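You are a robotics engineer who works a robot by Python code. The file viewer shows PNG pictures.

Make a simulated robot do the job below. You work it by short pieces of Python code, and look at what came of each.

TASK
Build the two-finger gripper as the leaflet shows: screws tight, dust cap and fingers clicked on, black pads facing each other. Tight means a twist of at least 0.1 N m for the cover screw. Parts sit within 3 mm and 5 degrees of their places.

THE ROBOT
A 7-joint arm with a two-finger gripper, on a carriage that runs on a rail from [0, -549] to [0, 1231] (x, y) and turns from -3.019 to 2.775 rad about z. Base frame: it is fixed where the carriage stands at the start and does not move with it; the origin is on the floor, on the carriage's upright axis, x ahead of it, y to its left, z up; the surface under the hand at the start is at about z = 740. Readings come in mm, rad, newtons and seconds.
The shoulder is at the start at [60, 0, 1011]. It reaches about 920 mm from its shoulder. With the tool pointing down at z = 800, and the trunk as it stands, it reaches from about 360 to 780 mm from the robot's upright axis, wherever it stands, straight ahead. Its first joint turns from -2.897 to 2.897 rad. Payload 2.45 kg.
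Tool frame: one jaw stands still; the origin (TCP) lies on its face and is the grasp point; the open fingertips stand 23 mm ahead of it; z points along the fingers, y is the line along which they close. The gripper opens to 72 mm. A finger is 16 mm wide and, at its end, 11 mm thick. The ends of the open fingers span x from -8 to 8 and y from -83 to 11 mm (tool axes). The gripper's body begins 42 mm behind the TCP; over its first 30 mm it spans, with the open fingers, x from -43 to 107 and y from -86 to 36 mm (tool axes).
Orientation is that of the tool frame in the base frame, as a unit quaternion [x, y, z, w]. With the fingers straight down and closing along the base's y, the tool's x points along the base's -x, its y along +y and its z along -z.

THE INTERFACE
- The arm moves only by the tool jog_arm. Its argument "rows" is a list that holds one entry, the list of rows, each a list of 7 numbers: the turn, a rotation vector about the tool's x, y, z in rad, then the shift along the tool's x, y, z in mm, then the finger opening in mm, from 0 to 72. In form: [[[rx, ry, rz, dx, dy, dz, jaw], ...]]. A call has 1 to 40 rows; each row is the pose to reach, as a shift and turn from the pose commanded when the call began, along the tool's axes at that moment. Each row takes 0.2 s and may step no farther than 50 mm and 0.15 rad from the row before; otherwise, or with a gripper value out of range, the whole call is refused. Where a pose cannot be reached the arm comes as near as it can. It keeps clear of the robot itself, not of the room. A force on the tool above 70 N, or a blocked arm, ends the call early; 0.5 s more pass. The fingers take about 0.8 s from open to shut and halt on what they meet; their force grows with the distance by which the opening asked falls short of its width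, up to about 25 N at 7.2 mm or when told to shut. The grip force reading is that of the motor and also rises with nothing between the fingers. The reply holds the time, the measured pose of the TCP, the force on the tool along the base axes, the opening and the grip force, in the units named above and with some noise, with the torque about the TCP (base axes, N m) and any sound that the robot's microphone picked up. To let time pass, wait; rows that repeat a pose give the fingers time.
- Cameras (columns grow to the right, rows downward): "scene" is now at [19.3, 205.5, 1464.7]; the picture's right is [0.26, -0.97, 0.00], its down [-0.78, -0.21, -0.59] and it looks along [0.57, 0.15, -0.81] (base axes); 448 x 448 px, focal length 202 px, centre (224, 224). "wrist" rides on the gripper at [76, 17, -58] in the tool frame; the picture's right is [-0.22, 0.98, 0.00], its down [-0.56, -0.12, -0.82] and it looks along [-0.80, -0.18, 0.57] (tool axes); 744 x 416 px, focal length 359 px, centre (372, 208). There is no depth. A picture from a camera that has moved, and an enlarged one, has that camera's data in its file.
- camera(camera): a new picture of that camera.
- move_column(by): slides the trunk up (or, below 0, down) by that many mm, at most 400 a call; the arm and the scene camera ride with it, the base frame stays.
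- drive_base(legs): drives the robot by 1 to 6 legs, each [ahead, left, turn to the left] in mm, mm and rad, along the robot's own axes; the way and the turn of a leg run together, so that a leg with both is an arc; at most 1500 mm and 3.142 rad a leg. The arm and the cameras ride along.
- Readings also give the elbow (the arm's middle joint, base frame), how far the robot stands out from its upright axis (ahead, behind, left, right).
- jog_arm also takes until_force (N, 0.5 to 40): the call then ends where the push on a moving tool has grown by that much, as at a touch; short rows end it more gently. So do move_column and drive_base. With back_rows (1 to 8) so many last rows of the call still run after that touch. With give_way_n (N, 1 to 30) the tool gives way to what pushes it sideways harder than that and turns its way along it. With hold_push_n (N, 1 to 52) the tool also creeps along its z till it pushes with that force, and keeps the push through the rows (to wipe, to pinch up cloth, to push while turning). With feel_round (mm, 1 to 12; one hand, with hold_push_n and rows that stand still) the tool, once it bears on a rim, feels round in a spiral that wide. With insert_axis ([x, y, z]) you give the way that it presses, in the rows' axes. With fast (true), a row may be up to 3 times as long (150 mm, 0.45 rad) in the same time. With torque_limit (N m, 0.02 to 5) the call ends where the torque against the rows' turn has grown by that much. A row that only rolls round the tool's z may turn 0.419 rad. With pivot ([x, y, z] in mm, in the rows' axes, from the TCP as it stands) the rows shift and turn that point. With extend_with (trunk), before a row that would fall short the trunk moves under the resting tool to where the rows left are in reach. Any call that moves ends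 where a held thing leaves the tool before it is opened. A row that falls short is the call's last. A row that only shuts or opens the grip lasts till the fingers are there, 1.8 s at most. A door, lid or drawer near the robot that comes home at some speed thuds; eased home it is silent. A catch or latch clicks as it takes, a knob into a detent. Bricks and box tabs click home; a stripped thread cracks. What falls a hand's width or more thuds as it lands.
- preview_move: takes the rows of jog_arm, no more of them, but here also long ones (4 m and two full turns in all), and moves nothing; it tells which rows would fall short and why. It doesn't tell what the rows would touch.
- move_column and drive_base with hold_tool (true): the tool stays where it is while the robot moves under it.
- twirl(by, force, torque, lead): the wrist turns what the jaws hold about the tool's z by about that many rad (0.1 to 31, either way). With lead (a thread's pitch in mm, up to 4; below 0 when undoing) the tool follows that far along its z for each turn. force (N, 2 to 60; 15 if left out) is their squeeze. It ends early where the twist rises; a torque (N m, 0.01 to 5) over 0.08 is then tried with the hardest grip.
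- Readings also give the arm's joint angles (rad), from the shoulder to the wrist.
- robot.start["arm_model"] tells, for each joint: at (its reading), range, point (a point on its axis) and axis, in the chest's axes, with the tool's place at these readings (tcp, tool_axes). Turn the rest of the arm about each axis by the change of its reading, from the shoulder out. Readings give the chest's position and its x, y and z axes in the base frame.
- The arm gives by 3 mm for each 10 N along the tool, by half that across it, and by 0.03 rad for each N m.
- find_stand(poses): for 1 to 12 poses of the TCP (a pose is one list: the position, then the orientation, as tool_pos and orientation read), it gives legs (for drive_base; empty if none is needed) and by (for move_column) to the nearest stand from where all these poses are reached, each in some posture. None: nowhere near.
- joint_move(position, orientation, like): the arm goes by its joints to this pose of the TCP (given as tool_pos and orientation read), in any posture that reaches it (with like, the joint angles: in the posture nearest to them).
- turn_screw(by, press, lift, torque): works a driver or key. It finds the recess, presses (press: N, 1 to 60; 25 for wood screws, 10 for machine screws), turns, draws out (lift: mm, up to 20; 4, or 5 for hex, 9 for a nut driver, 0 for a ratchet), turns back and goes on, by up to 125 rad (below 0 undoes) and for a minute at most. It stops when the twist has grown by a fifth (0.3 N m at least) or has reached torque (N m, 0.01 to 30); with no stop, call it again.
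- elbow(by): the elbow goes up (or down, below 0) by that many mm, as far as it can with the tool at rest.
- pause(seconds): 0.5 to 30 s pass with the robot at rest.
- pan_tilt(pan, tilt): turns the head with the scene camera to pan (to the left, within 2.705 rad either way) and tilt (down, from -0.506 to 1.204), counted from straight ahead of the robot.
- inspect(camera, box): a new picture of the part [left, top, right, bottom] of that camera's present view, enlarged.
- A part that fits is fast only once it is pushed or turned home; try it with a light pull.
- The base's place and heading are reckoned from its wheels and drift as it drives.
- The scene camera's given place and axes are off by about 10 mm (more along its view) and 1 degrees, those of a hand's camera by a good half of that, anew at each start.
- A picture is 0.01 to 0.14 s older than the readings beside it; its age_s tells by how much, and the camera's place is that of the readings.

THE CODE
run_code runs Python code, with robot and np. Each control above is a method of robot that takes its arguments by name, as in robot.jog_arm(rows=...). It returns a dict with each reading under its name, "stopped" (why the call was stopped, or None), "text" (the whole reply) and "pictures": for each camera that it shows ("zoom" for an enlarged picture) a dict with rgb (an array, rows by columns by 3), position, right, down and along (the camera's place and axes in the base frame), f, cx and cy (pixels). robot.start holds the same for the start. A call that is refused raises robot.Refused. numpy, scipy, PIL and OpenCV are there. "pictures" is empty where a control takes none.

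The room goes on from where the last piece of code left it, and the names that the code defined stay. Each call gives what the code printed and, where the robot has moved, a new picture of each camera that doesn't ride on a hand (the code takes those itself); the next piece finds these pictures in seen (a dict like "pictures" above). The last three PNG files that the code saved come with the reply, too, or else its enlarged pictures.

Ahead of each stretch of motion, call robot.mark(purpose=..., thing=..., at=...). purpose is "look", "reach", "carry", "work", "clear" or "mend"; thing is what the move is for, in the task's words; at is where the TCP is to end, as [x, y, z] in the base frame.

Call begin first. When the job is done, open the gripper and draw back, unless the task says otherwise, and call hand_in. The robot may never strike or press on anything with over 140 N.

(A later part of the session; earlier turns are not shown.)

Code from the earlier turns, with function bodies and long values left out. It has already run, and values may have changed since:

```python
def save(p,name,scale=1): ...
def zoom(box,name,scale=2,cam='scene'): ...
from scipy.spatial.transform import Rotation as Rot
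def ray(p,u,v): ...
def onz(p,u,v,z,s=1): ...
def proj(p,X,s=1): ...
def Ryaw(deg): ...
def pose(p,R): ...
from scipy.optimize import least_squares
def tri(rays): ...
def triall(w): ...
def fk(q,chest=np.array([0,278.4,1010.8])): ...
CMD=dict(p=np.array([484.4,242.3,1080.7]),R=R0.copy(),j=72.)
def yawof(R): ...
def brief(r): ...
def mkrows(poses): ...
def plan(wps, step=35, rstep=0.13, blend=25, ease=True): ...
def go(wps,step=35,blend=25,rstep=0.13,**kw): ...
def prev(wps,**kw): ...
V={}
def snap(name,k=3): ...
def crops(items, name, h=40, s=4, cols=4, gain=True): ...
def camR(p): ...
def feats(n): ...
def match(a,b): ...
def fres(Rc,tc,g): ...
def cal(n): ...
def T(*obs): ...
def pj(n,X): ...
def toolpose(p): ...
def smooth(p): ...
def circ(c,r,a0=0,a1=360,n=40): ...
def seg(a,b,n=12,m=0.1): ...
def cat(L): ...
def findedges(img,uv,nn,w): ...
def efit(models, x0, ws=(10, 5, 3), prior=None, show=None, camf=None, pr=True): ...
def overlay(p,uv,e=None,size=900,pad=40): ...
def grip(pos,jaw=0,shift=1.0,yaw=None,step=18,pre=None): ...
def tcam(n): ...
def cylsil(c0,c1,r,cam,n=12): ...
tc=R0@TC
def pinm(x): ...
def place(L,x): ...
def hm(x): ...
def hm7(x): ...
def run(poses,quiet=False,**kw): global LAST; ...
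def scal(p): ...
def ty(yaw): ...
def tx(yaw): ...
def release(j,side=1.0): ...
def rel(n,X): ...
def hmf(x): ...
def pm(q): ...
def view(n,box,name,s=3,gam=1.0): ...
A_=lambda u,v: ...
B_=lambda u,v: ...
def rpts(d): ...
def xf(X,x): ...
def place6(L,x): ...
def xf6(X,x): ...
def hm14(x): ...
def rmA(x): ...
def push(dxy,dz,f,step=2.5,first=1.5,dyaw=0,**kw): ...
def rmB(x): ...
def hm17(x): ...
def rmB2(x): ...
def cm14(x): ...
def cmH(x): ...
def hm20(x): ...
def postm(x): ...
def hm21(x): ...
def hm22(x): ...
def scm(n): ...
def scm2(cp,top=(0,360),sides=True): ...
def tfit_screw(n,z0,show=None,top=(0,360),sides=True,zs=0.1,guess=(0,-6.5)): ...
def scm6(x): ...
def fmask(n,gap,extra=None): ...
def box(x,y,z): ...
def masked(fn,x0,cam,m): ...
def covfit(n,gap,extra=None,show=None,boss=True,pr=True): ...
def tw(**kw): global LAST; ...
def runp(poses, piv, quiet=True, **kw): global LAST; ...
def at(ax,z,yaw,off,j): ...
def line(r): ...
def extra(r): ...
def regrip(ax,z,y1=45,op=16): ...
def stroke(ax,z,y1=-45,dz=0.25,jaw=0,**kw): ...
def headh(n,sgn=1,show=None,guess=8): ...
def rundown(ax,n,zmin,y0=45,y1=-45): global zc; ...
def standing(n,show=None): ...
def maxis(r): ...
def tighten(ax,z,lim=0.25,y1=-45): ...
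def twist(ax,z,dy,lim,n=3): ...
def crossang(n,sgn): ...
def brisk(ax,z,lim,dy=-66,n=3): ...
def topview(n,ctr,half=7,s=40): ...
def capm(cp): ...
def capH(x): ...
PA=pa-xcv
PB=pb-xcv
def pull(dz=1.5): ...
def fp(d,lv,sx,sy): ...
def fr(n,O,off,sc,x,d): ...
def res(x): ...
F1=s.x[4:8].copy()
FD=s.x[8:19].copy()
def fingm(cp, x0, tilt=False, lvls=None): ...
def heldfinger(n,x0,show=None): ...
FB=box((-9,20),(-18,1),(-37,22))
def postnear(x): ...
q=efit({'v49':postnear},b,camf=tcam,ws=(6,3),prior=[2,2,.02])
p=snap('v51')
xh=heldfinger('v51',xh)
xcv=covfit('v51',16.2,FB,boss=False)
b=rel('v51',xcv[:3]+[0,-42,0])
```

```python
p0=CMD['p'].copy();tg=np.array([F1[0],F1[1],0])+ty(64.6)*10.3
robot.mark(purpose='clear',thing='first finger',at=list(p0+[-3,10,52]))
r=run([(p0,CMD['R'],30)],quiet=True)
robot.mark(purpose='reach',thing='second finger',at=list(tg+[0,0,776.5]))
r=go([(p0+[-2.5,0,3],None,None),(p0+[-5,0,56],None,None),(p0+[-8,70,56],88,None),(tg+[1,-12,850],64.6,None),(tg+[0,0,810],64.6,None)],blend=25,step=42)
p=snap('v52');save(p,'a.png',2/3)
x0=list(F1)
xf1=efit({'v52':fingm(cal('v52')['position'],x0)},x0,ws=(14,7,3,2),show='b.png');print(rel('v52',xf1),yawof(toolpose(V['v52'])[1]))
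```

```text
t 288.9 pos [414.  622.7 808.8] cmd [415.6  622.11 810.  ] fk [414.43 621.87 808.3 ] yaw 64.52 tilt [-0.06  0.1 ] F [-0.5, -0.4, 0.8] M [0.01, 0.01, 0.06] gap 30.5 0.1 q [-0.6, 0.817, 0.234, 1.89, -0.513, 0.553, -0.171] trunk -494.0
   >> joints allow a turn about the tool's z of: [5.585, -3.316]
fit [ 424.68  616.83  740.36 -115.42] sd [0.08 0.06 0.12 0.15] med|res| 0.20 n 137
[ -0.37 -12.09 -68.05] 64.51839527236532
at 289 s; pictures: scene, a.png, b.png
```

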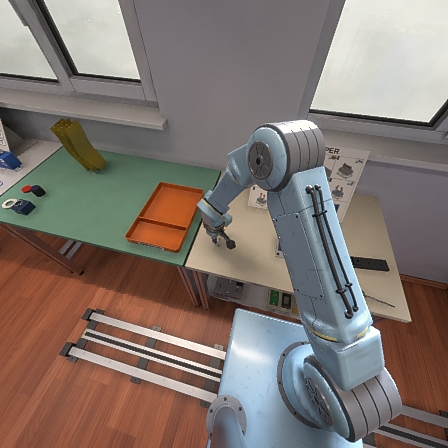

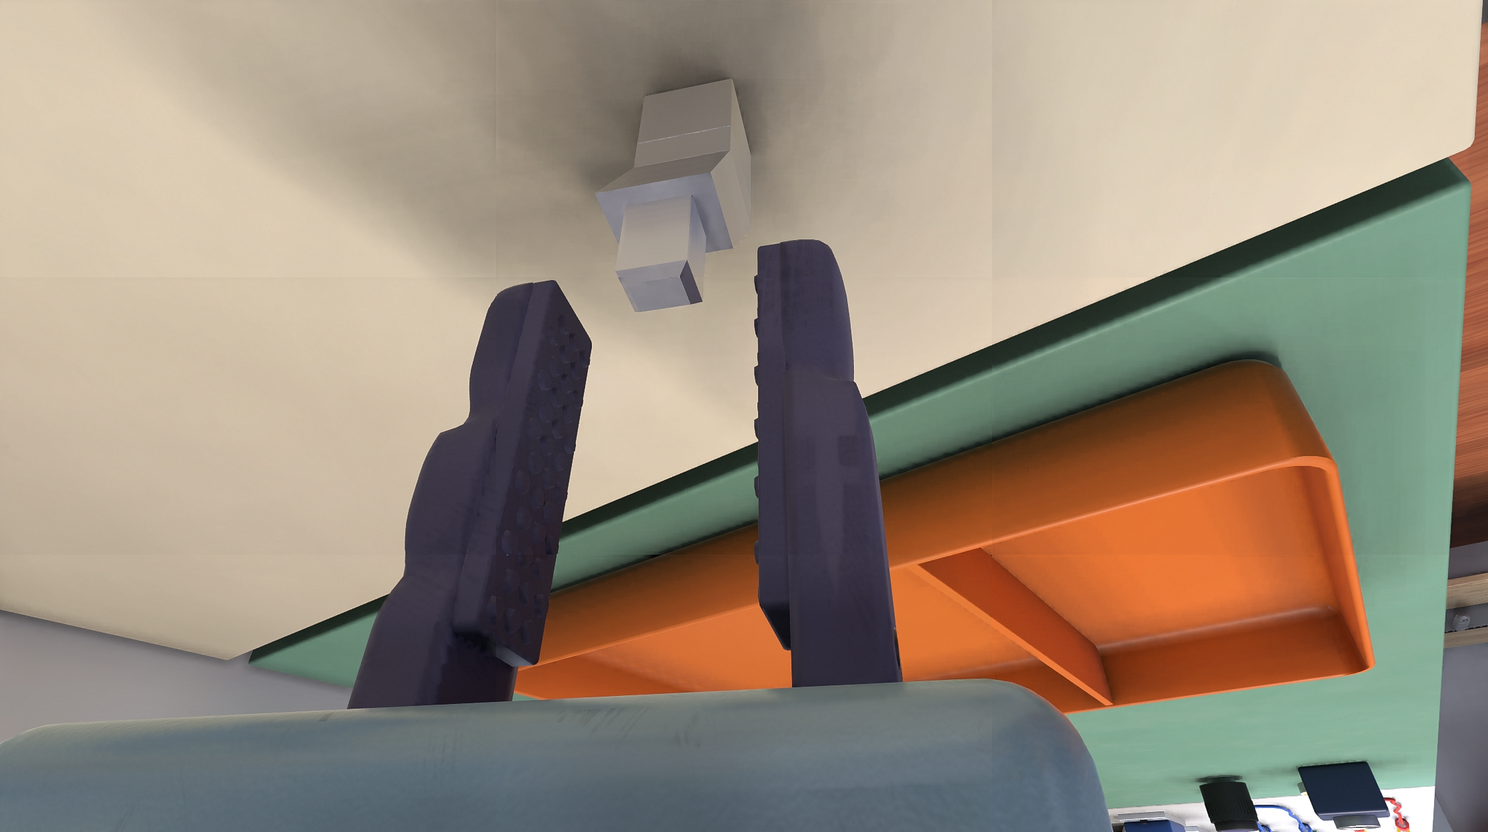

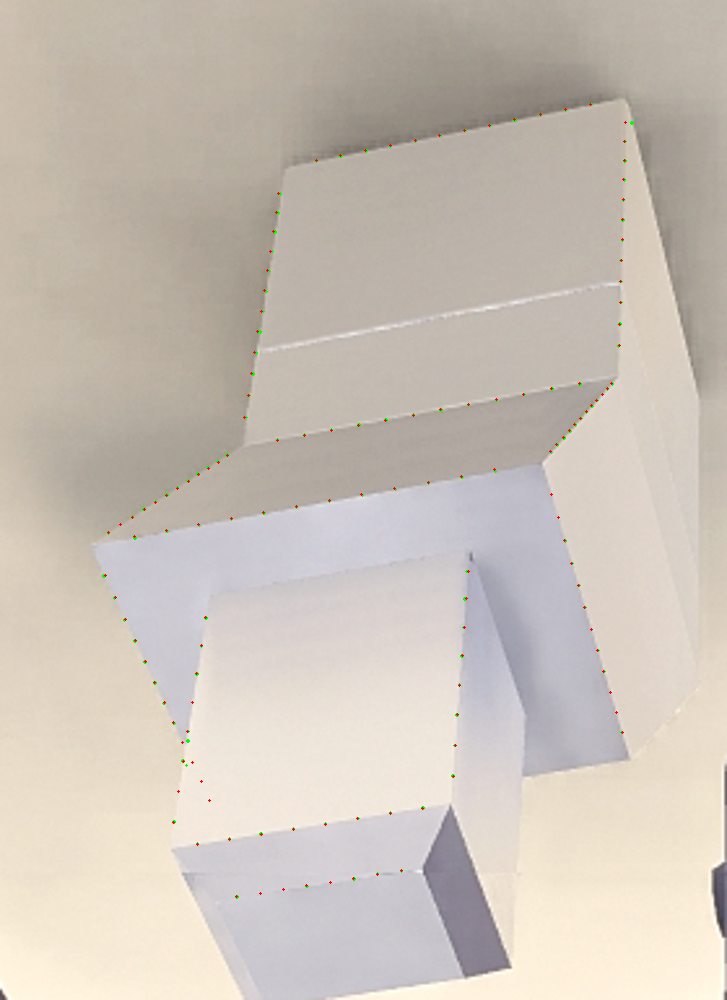

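```python
tg=CMD['p']+ty(64.6)*-1.8+tx(64.6)*-0.6;tg[2]=777.3
r=grip(tg,shift=1.5)
if 15<r['finger_gap']<18.5:
    th=np.array([474.0,362.2,0])+ty(90)*8.3+tx(90)*-0.2
    robot.mark(purpose='carry',thing='second finger',at=list(th+[0,0,848.5]))
    r=go([(tg+[0,0,45],None,None),(tg*[1,1,0]+[15,-80,880],78,None),(th+[-2,15,882],90.5,None),(th+[0,0,867],90.5,None)],blend=25,step=42)
p=snap('v53');save(p,'a.png',2/3)
FA=box((-20,9),(-18,1),(-37,22))
xh=heldfinger('v53',[0.2,-8.2,-36,180,0,0],'b.png')
xcv=covfit('v53',16.2,FA,boss=False,show='c.png');b=rel('v53',xcv[:3]+PA[:3]);print(b,b-xh[:3],xcv[3]+90-yawof(toolpose(V['v53'])[1]))
q=efit({'v53':postnear},b,camf=tcam,ws=(8,4,3),prior=[2,2,.02]);print(q-xh[:3])
```

```text
t 290.8 pos [417.  621.1 777.9] cmd [418.33 620.15 777.3 ] fk [416.98 619.28 777.09] yaw 64.52 tilt [-0.06  0.1 ] F [0.1, -0.7, 1.0] M [-0.01, 0.0, -0.04] gap 16.3 24.8 q [-0.613, 0.881, 0.206, 1.88, -0.517, 0.489, -0.143] trunk -494.0
   >> joints allow a turn about the tool's z of: [4.887, -3.316]
t 293.2 pos [464.3 362.3 867.3] cmd [465.7 362.  867. ] fk [465.53 361.86 866.72] yaw 90.65 tilt [0.08 0.08] F [-0.1, -1.7, -0.5] M [-0.02, 0.01, -0.01] gap 16.3 24.7 q [0.108, 0.606, 0.396, 2.168, -0.654, 0.529, -1.018] trunk -494.0
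   >> joints allow a turn about the tool's z of: [6.283, -2.443]
fit [  0.49  -8.15 -37.11 180.19   0.09   0.1 ] sd [0.11 0.06 0.16 0.22 0.08 0.09] med|res| 0.20 n 98
fit [474.35 319.62 806.2    0.08] sd [0.07 0.13 0.08 0.1 ] med|res| 0.13 n 39
[ -0.29  -8.62 -40.73] [-0.78 -0.46 -3.61] -0.5189350684696308
fit [ -0.43  -8.71 -40.73] sd [0.05 0.05 0.02] med|res| 0.32 n 35
[-0.92 -0.56 -3.61]
at 293 s; pictures: scene, a.png, b.png, c.png
```

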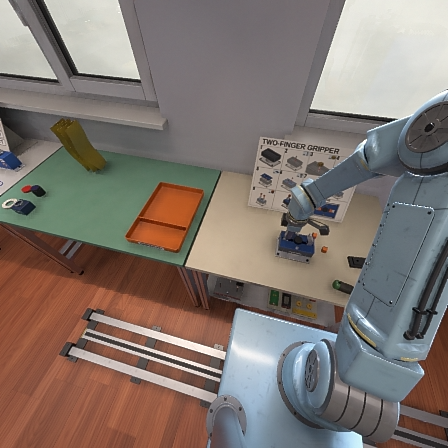

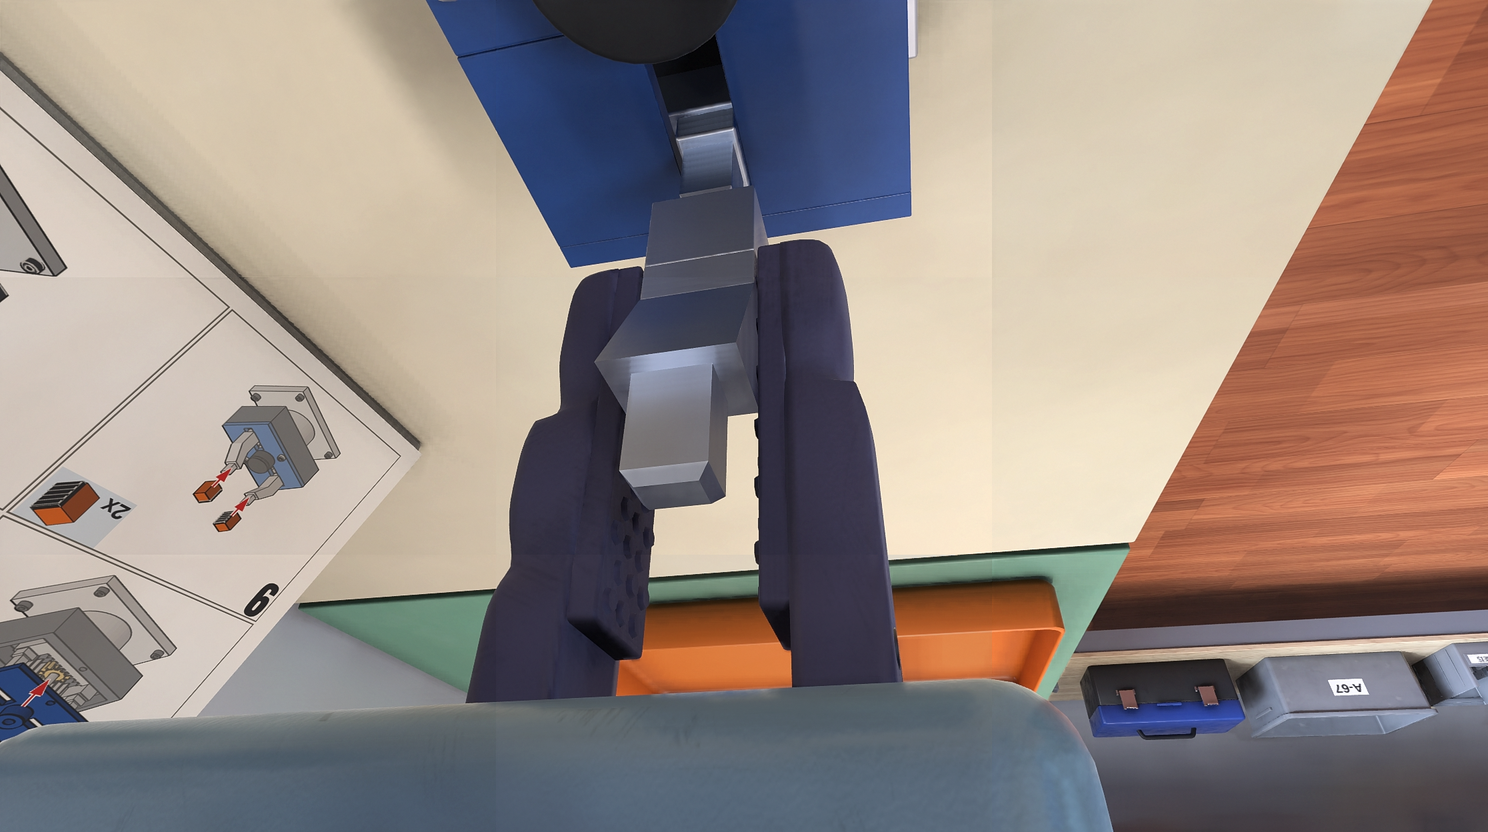

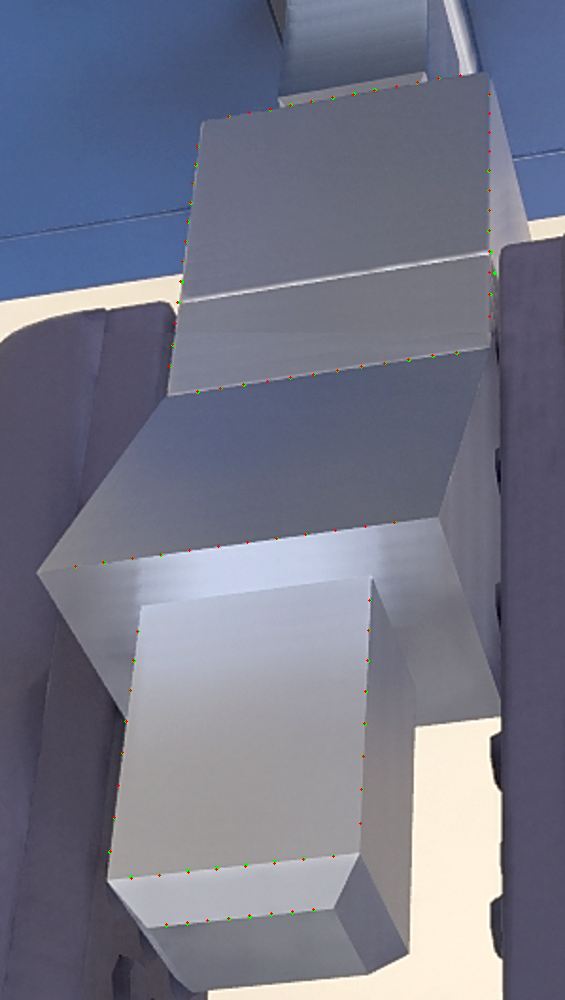

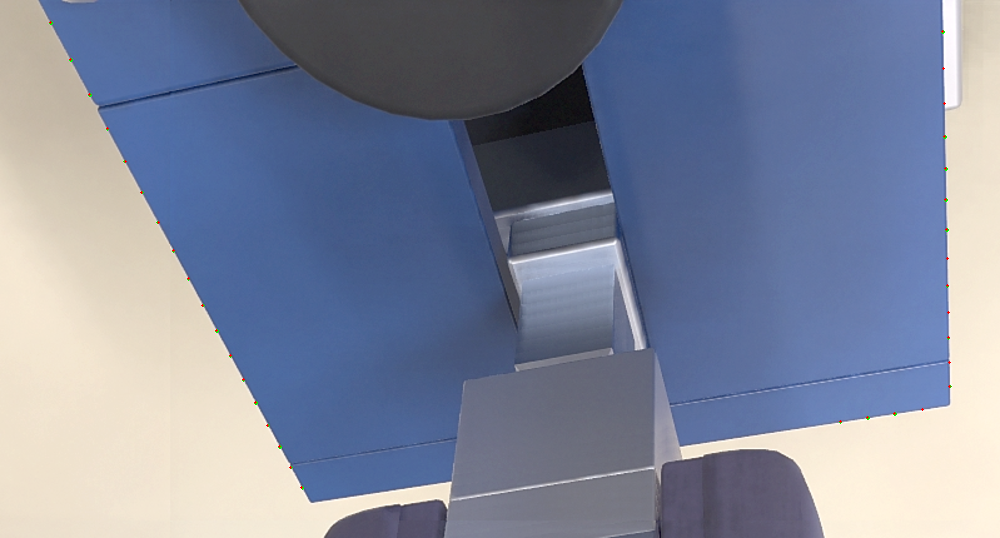

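```python
robot.mark(purpose='work',thing='second finger',at=list(CMD['p']*[1,1,0]+[0.6,-0.5,849.3]))
r=push(tx(90)*-0.5+ty(90)*-0.55,25.5,20,step=2.5,first=1.5)
p=snap('v54');save(p,'a.png',2/3)
xh=heldfinger('v54',xh)
xcv=covfit('v54',16.2,FA,boss=False);b=rel('v54',xcv[:3]+[0,42,0]);print('finger base from nominal/rim',xh[:3]-b)
```

```text
t 296.1 pos [466.6 361.4 850.2] cmd [466.25 361.5  841.5 ] fk [466.44 360.88 849.73] yaw 90.49 tilt [0.16 0.  ] F [0.1, -1.1, 1.1] M [0.0, -0.06, -0.01] gap 16.3 25.1 q [0.08, 0.641, 0.358, 2.171, -0.674, 0.478, -0.976] trunk -494.0
   >> joints allow a turn about the tool's z of: [6.283, -2.443]
   >> heard: snap
   >> stopped in row 11: the force on the tool changed by as much as was asked; the commanded pose now lies on the row's line, as far along as the tool got
resync [466.25 361.5  849.88]
fit [  0.48  -8.01 -36.99 180.09   0.41   0.02] sd [0.1  0.05 0.14 0.21 0.07 0.08] med|res| 0.10 n 98
fit [474.8  319.58 806.57   0.11] sd [0.05 0.12 0.06 0.08] med|res| 0.09 n 43
finger base from nominal/rim [-0.17  0.74  6.45]
at 296 s; pictures: scene, a.png
```

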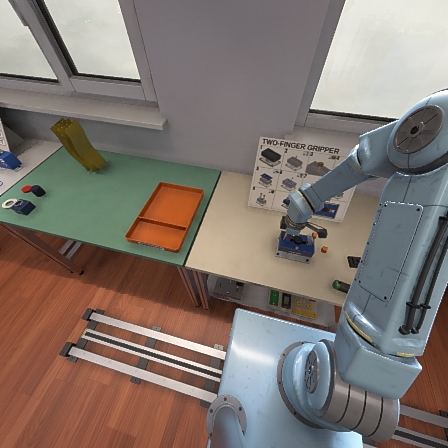

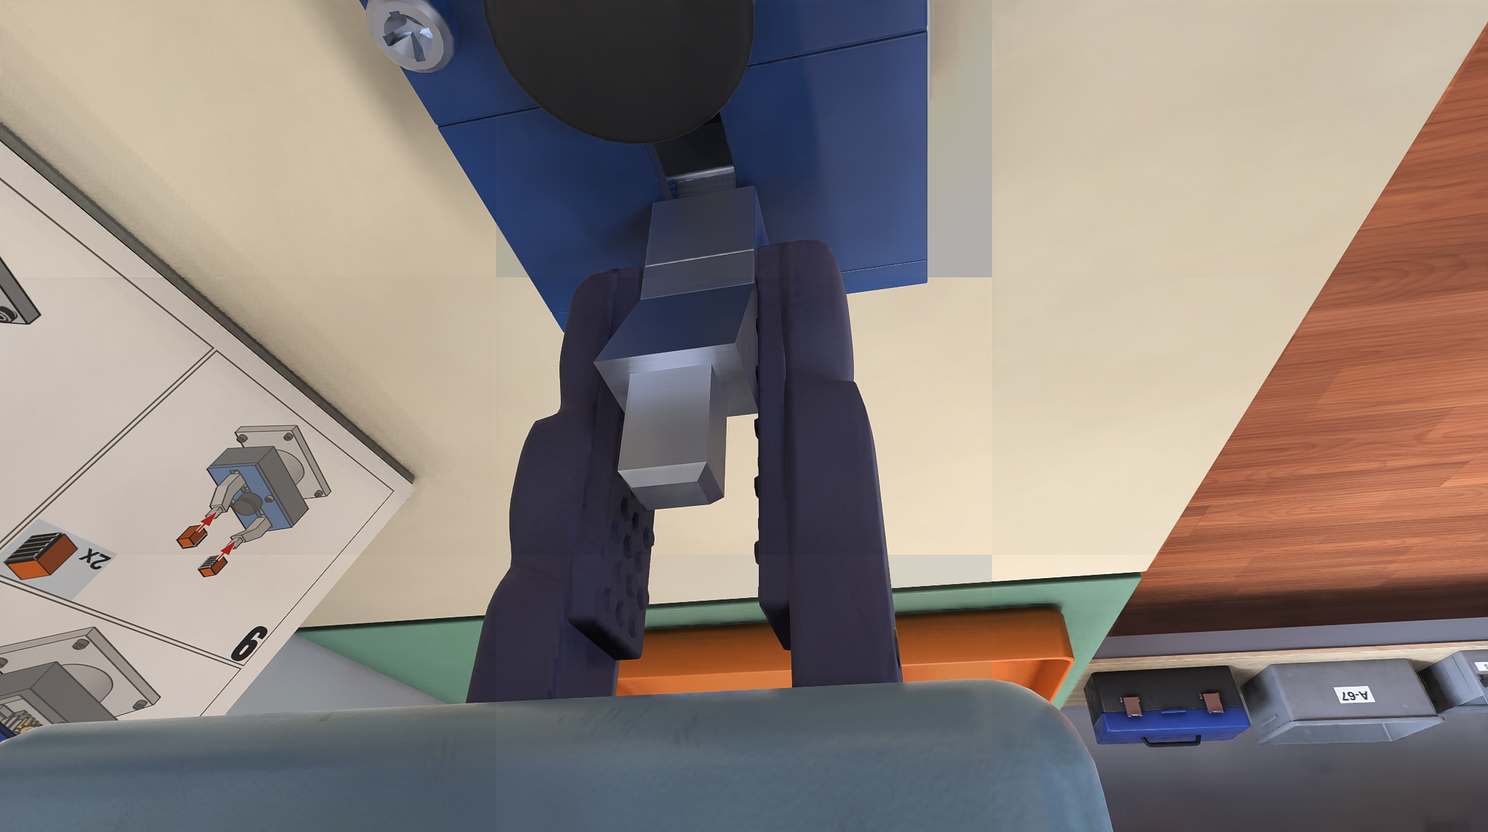

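```python
r=run([(CMD['p']+[0.3,0.2,2.1],CMD['R'],0)]);
view('v24',[1560,90,2000,490],'a.png',2.2)
view('v3',[1850,10,2232,520],'b.png',2)
view('v48',[1370,335,1600,585],'c.png',3.5)
```

```text
t 296.6 pos [466.6 361.4 850.7] cmd [466.55 361.7  851.98] fk [465.86 361.12 850.07] yaw 90.49 tilt [-0.    0.16] F [-0.5, 0.4, -5.1] M [0.0, 0.01, 0.04] gap 16.3 24.7 q [0.084, 0.641, 0.363, 2.171, -0.672, 0.482, -0.981] trunk -494.0
   >> joints allow a turn about the tool's z of: [6.283, -2.443]
at 297 s; pictures: scene, a.png, b.png, c.png
```

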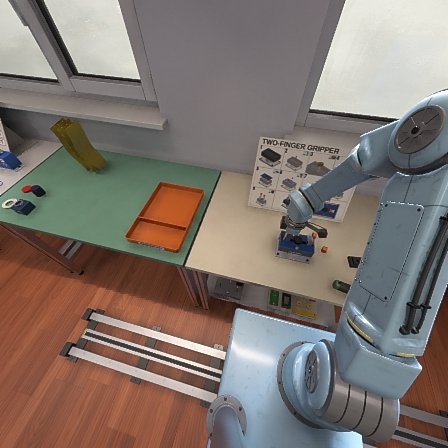

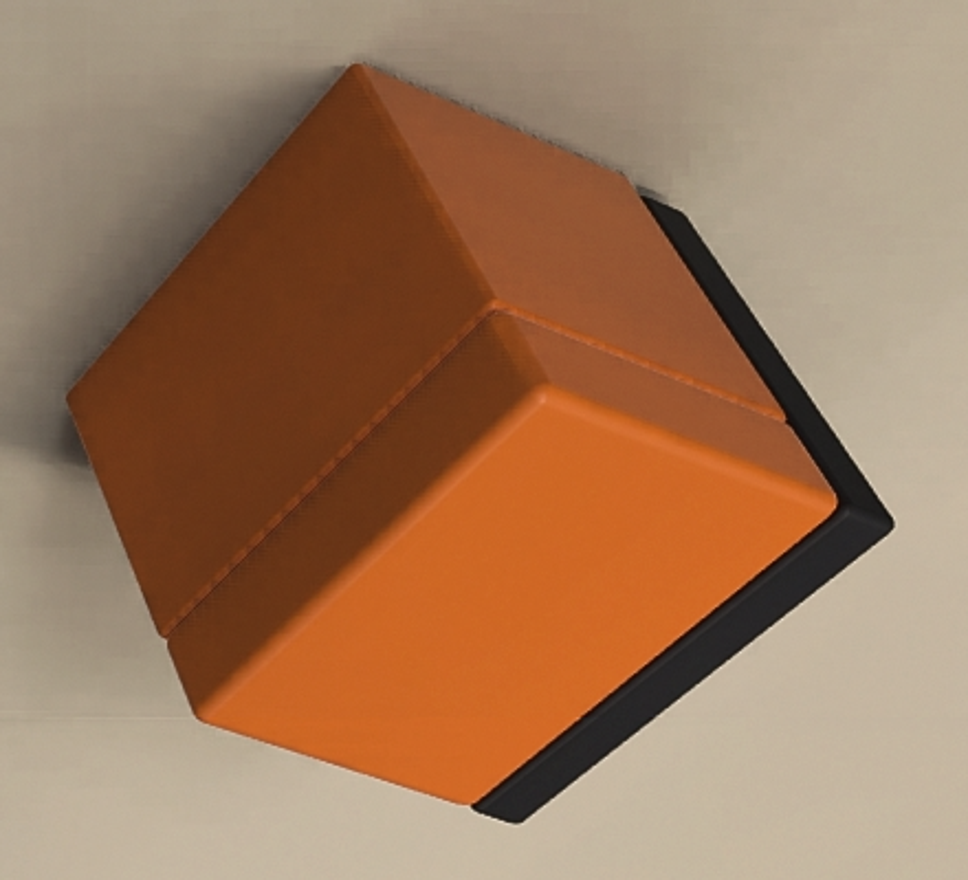

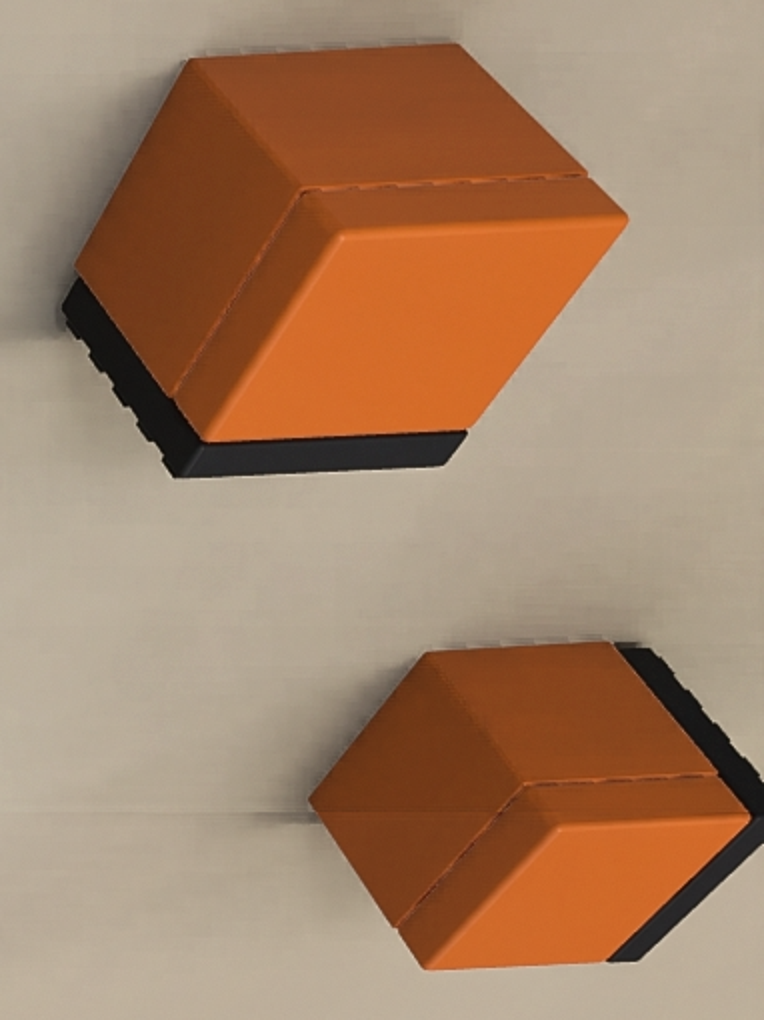

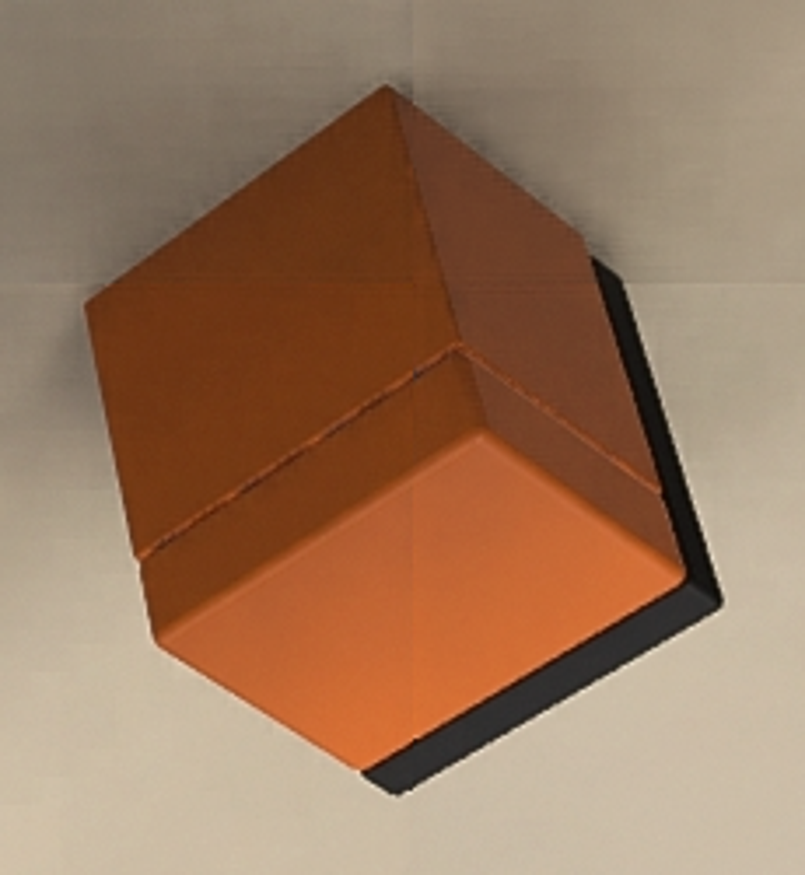

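```python
t24=[(-1,1,0,357,60),(-1,-1,0,63,401),(1,1,0,630,177),(-1,1,1,545,392),(-1,-1,1,194,718),(1,1,1,843,499),(1,-1,1,470,807)]
t3a=[(-1,1,0,426,651),(-1,-1,0,307,799),(1,1,0,612,641),(-1,1,1,559,825),(-1,-1,1,423,970),(1,1,1,753,815),(1,-1,1,606,962)]
t3b=[(-1,-1,0,188,58),(-1,1,0,459,42),(1,-1,0,73,266),(-1,-1,1,340,234),(-1,1,1,631,216),(1,-1,1,204,443),(1,1,1,469,430)]
t48=[(-1,1,0,388,82),(-1,-1,0,83,302),(1,1,0,585,240),(-1,1,1,484,428),(-1,-1,1,155,645),(1,1,1,689,578),(1,-1,1,358,773)]
def tr(n,O,off,sc,x,d): O=np.array(O,float);return (proj(cal(n),xf(O[:,:3]*d,x))-(O[:,3:]/sc+off)).ravel()
def res(x):
    d=x[8:11];e=np.r_[x[11:14],0];e2=np.r_[x[14:17],0]
    return np.r_[tr('v24',t24,(1560,90),2.2,x[:4]+e,d),tr('v3',t3a,(1850,10),2,x[:4]-e,d),tr('v3',t3b,(1850,10),2,x[4:8]-e2,d),tr('v48',t48,(1370,335),3.5,x[4:8]+e2,d),(x[2]-740.4)/.3,(x[6]-740.4)/.3,x[11:]/0.4]
s=least_squares(res,[563,236,740.4,80,502,199,740.4,-8,7,8.5,19]+[0]*6);print(s.x,np.std(s.fun))
T1=s.x[:4].copy();T2=s.x[4:8].copy();TD=s.x[8:11].copy()
```

```text
[560.72 236.92 740.45  82.72 501.59 199.34 740.39  -8.74   7.23   8.44  20.66   0.44  -0.43   0.16   0.29  -0.15   0.11] 0.8096403769114707
at 297 s; pictures: none, as the robot has not moved
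```

```python
p0=CMD['p'].copy();tg=np.array([T1[0],T1[1],0])+ty(82.7)*10.5
robot.mark(purpose='clear',thing='second finger',at=list(p0+[-3,0,52]))
r=run([(p0,CMD['R'],30)],quiet=True)
robot.mark(purpose='reach',thing='first fingertip with black pad',at=list(tg+[0,0,771]))
r=go([(p0+[-2.5,0,3],None,None),(p0+[-5,0,60],None,None),(tg+[-2,8,900],82.7,None),(tg+[0,0,792],82.7,None)],blend=18)
p=snap('v55');save(p,'a.png',2/3)
def tipm(cp,x0,tilt=False,sel=None):
    a,b,h=TD;R=Rot.from_euler('z',x0[3],degrees=True).as_matrix();c=R.T@(cp-np.array(x0[:3]))
    if abs(c[0])>abs(c[1]):
        L=[seg((-a,-b,0),(-a,b,0)),seg((-a,-b,0),(-a,-b,h)),seg((a,-b,h),(a,b,h)),seg((-a,-b,h),(a,-b,h)),seg((-a,b,0),(a,b,0)),seg((a,b,0),(a,b,h))]
    else:
        L=[seg((-a,-b,0),(a,-b,0)),seg((a,-b,1),(a,-b,h)),seg((-a,b,h),(a,b,h)),seg((a,-b,h),(a,b,h)),seg((-a,-b,0),(-a,b,0)),seg((-a,b,0),(-a,b,h))]
    if sel is not None: L=[L[i] for i in sel]
    return (lambda x:place6(L,x)) if tilt else (lambda x:place(L,x))
xt1=efit({'v55':tipm(cal('v55')['position'],T1)},T1,ws=(16,7,3,2),show='b.png',prior=[4,4,.05,.5]);print(rel('v55',xt1),yawof(toolpose(V['v55'])[1]))
```

```text
t 300.3 pos [549.8 238.2 791.7] cmd [550.31 238.26 792.  ] fk [549.97 238.16 790.78] yaw 83.19 tilt [-0.09 -0.08] F [0.1, -0.8, 0.5] M [0.02, 0.01, -0.01] gap 30.4 0.0 q [0.307, 0.864, 0.311, 1.892, -0.674, 0.545, -1.204] trunk -494.0
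   >> joints allow a turn about the tool's z of: [6.283, -2.094]
fit [560.18 235.63 740.3   82.41] sd [0.05 0.1  0.14 0.24] med|res| 0.11 n 76
[ -1.   -10.85 -50.81] 83.12208567508519
at 300 s; pictures: scene, a.png, b.png
```

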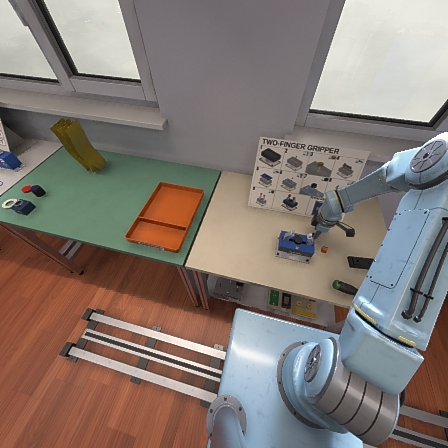

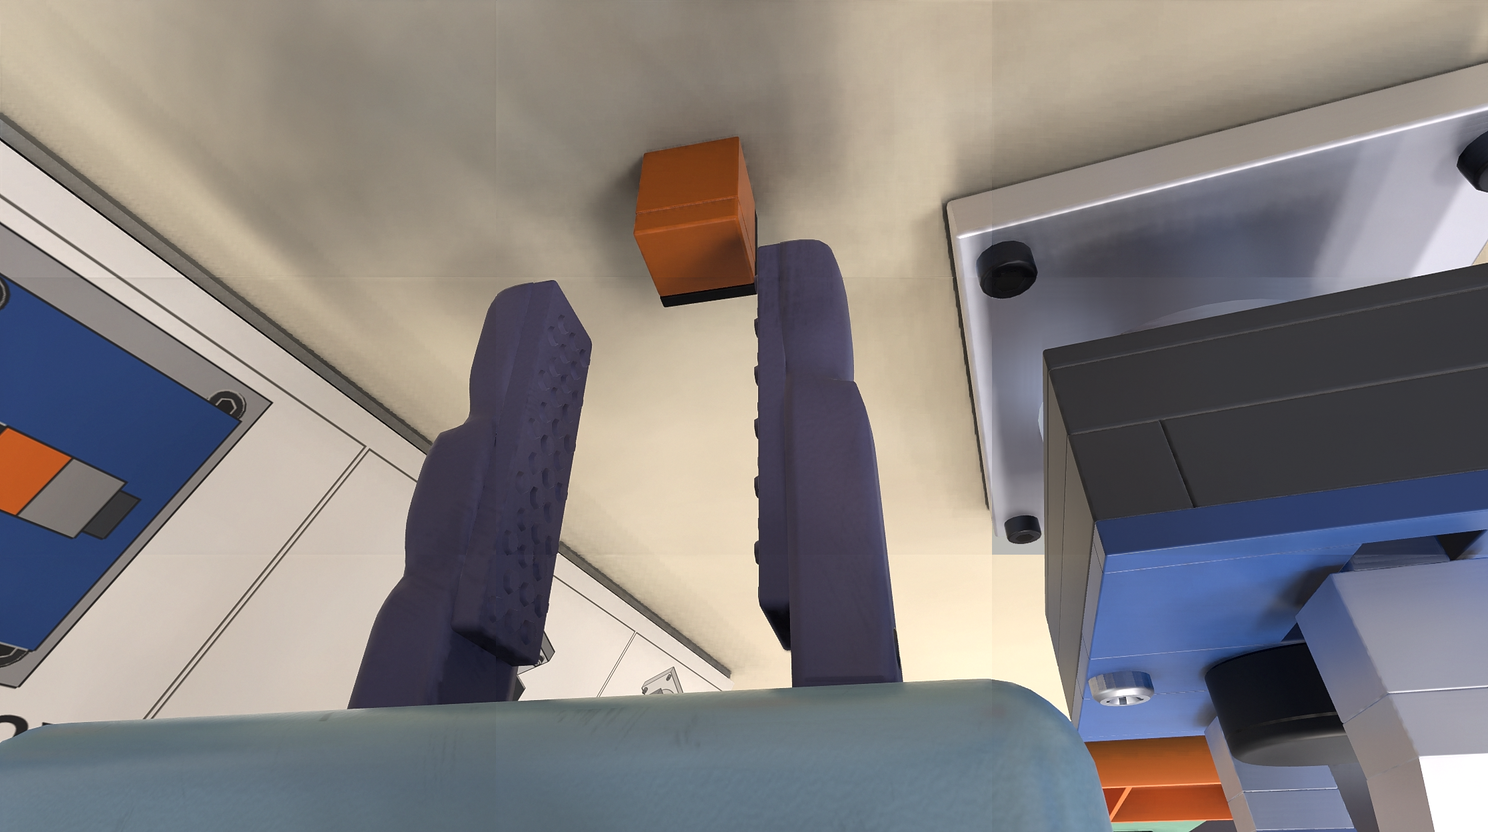

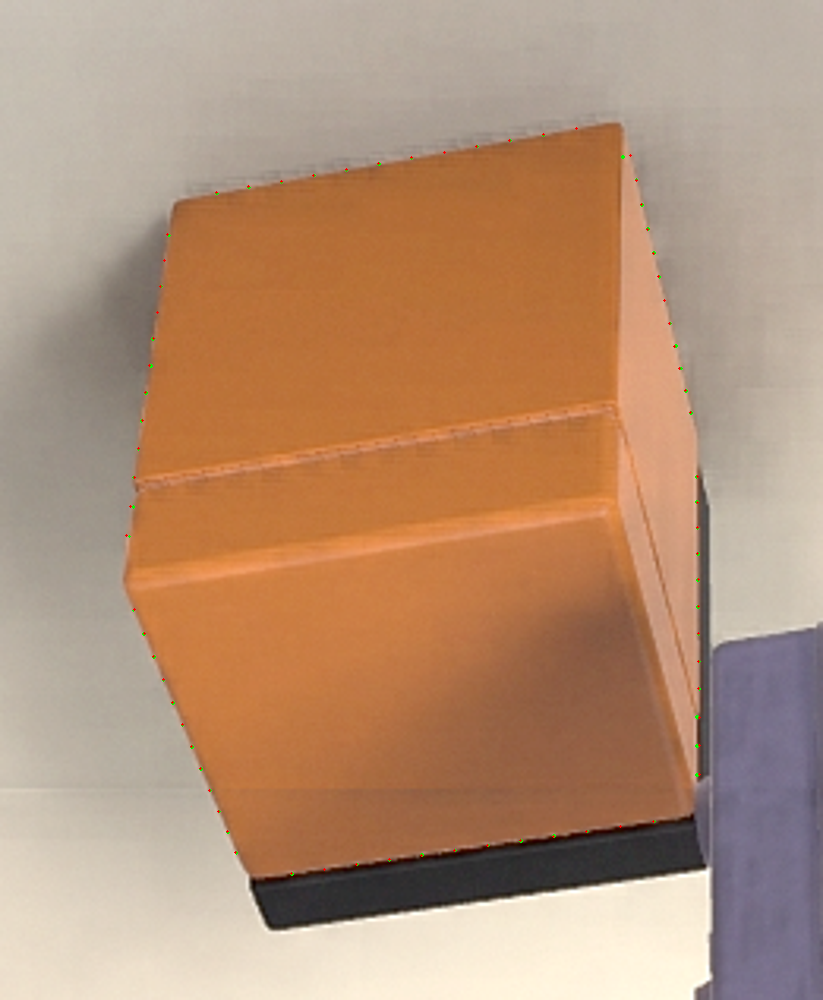

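```python
tg=CMD['p']+ty(82.7)*-0.9+tx(82.7)*-0.9;tg[2]=772.0
r=grip(tg,shift=1.45,yaw=82.3)
if 15<r['finger_gap']<18.5:
    th=np.array([474.6,289.9,0])+ty(90)*8.2
    robot.mark(purpose='carry',thing='first fingertip with black pad',at=list(th+[0,0,885.5]))
    r=go([(tg*[1,1,0]+[0,0,885],None,None),(tg*[1,1,0]+[-30,18,920],88,None),(th+[8,-5,920],90,None),(th+[0,0,905],90,None)],blend=25)
p=snap('v56');save(p,'a.png',2/3)
x0=[0,-8.1,-31,0,0,0]
xh=efit({'v56':tipm(tc,x0,True,[0,1,2,3])},x0,camf=tcam,ws=(14,7,3,2),show='b.png',prior=[3,.3,.5,.5,.5,.5])
```

```text
t 302.0 pos [552.9 237.  771.1] cmd [552.52 237.05 772.  ] fk [552.54 237.68 770.49] yaw 82.30 tilt [-0.24  0.1 ] F [0.6, -0.7, 0.1] M [-0.01, -0.02, 0.03] gap 16.5 25.0 q [0.291, 0.908, 0.288, 1.874, -0.675, 0.511, -1.175] trunk -494.0
   >> joints allow a turn about the tool's z of: [5.934, -2.094]
t 304.3 pos [465.5 290.2 905.3] cmd [466.4 289.9 905. ] fk [466.38 289.11 904.84] yaw 90.00 tilt [0.08 0.24] F [-0.1, 0.5, 0.0] M [-0.02, 0.01, 0.01] gap 16.5 25.0 q [0.349, 0.518, 0.471, 2.176, -0.606, 0.623, -1.274] trunk -494.0
   >> joints allow a turn about the tool's z of: [6.283, -2.094]
fit [ -0.34  -8.21 -30.42  -0.08  -0.3   -0.  ] sd [0.14 0.1  0.17 0.36 0.31 0.45] med|res| 0.12 n 53
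at 304 s; pictures: scene, a.png, b.png
```

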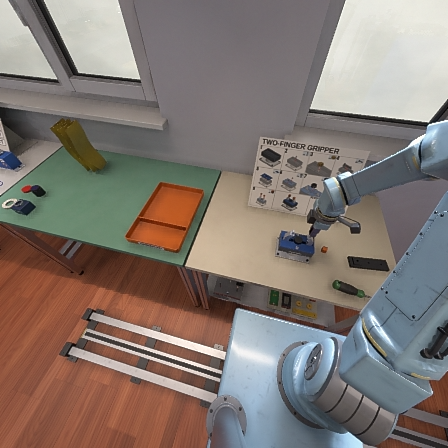

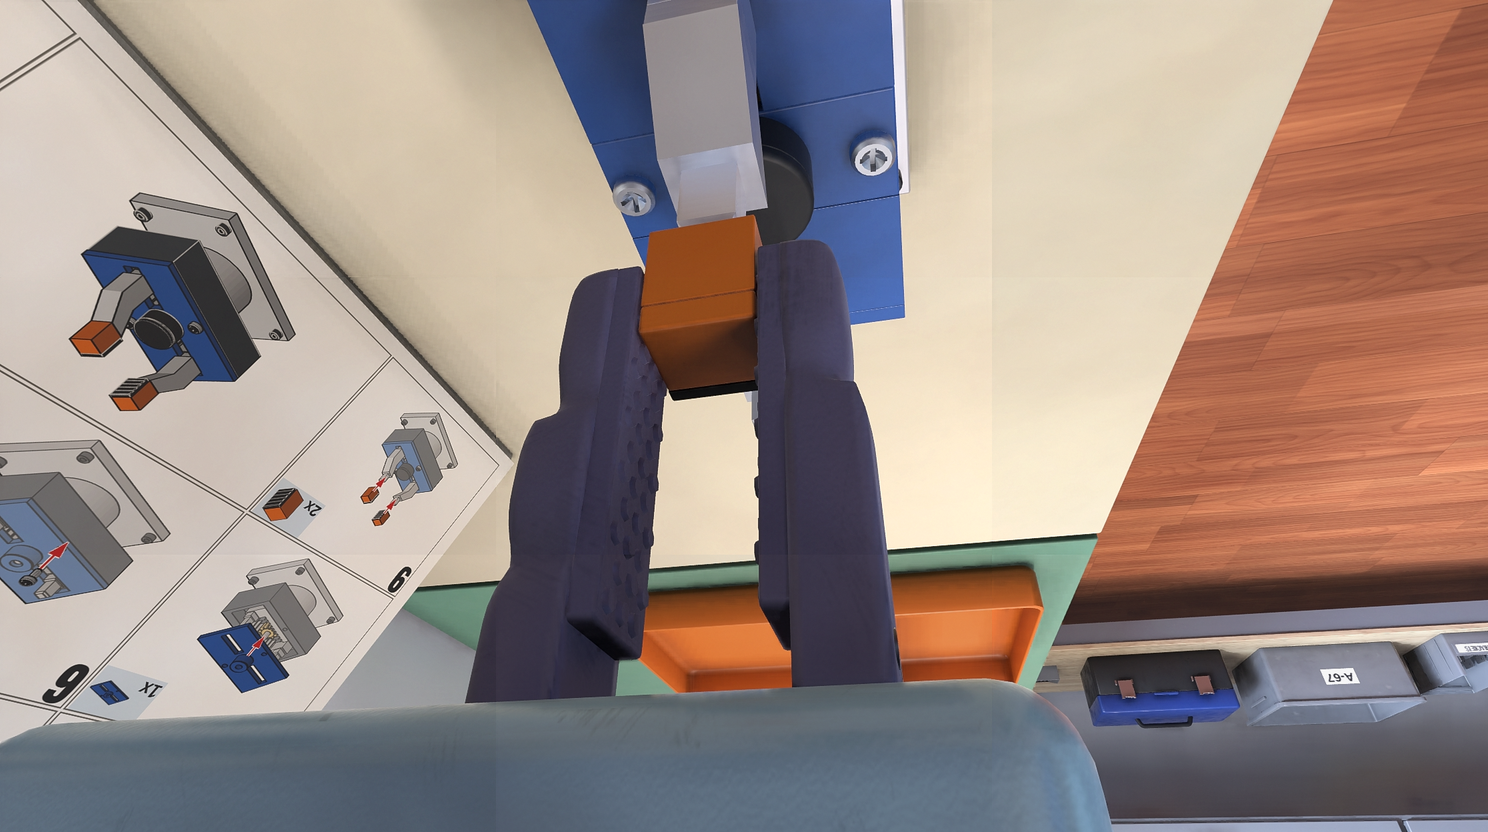

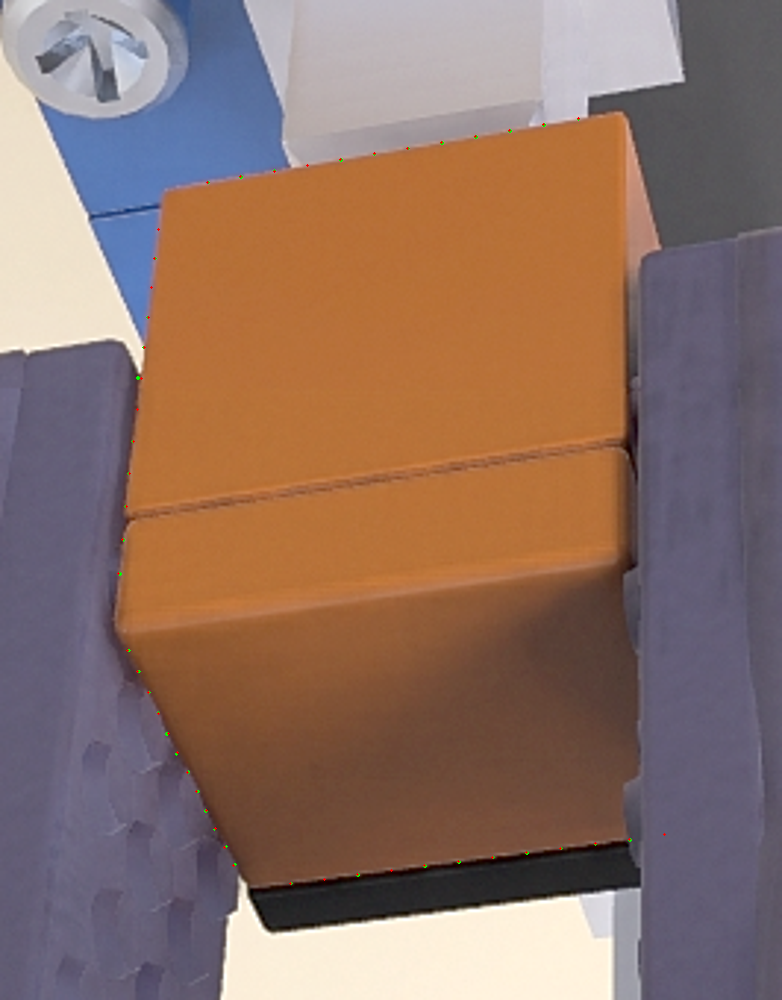

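```python
P_=lambda *a:fp(FD,*a)
LB=[seg(P_(1,-1,-1),P_(2,-1,-1)),seg(P_(1,-1,1),P_(2,-1,1)),seg(P_(1,-1,-1),P_(1,-1,1)),seg(P_(2,-1,-1),P_(2,-1,1)),seg(P_(2,-1,-1),P_(2,1,-1)),seg(P_(2,-1,1),P_(2,1,1)),seg(P_(4,-1,-1),P_(4,-1,1),8),seg(P_(1,1,1),P_(2,1,1)),seg(P_(2,1,1),np.array(P_(2,1,1))-[0,3.5,0],5)]
x0=list(rel('v56',[474.6,277.9,812.5]))+[0,0,0]
xb=efit({'v56':lambda x:place6(LB,x)},x0,camf=tcam,ws=(12,6,3,2),show='a.png',prior=[3,3,.5,1,.5,.5])
top=xf6([(FD[3],0,FD[10])],xb)[0];print(top,top-xh[:3])
```

```text
fit [-12.    -8.5  -91.78  -0.03   0.1   -0.38] sd [0.1  0.12 0.21 0.17 0.2  0.21] med|res| 0.12 n 103
[ -0.26  -8.6  -34.79] [ 0.09 -0.39 -4.37]
at 304 s; pictures: a.png
```

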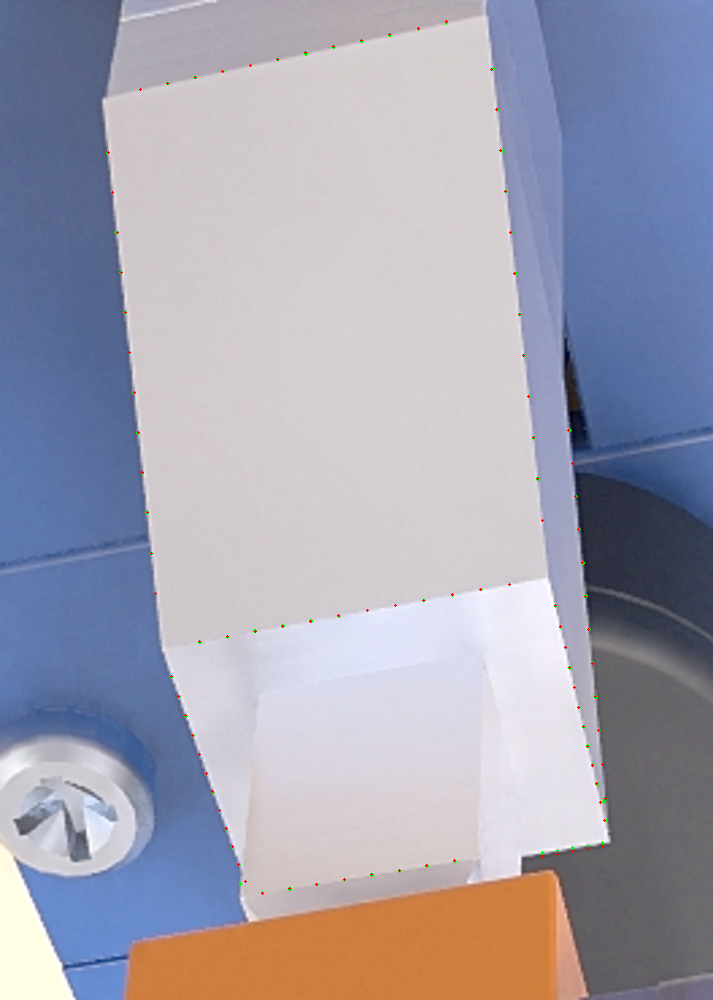

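```python
robot.mark(purpose='work',thing='first fingertip with black pad',at=list(CMD['p']*[1,1,0]+[0.3,0.2,885.7]))
r=push(tx(90)*0.2+ty(90)*-0.3,26.5,18,step=2.5,first=2)
p=snap('v57');save(p,'a.png',2/3)
xh=efit({'v57':tipm(tc,xh,True,[0,1,2,3])},xh,camf=tcam,ws=(14,7,3,2),prior=[3,.3,.5,.5,.5,.5])
x0=list(rel('v57',[474.6,277.9,812.7]))+[0,0,0]
LB2=LB[:4]+[seg(P_(0,-1,-1),P_(0,-1,1)),seg(P_(0,-1,-1),P_(1,-1,-1)),seg(P_(0,-1,1),P_(0,1,1))]
xb=efit({'v57':lambda x:place6(LB2,x)},x0,camf=tcam,ws=(12,6,3,2),show='b.png',prior=[3,3,.5,1,.5,.5])
print('tip bottom from finger top',xh[:3]-xf6([(FD[3],0,FD[5])],xb)[0])
```

```text
t 307.2 pos [466.1 291.  886.1] cmd [466.7 290.1 878.5] fk [466.71 289.79 884.87] yaw 90.00 tilt [0.08 0.24] F [0.1, 0.0, 0.6] M [0.01, 0.0, 0.02] gap 16.5 24.3 q [0.316, 0.559, 0.433, 2.185, -0.63, 0.565, -1.223] trunk -494.0
   >> joints allow a turn about the tool's z of: [6.283, -2.094]
   >> stopped in row 11: the force on the tool changed by as much as was asked; the commanded pose now lies on the row's line, as far along as the tool got
resync [466.7  290.1  885.28]
fit [ -0.36  -8.18 -30.36  -0.16  -0.2   -0.02] sd [0.13 0.09 0.16 0.34 0.25 0.42] med|res| 0.11 n 53
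fit [-12.2   -8.1  -72.68  -0.46   0.19  -0.31] sd [0.11 0.05 0.27 0.28 0.09 0.2 ] med|res| 0.27 n 87
tip bottom from finger top [-0.06  0.15  0.24]
at 307 s; pictures: scene, a.png, b.png
```

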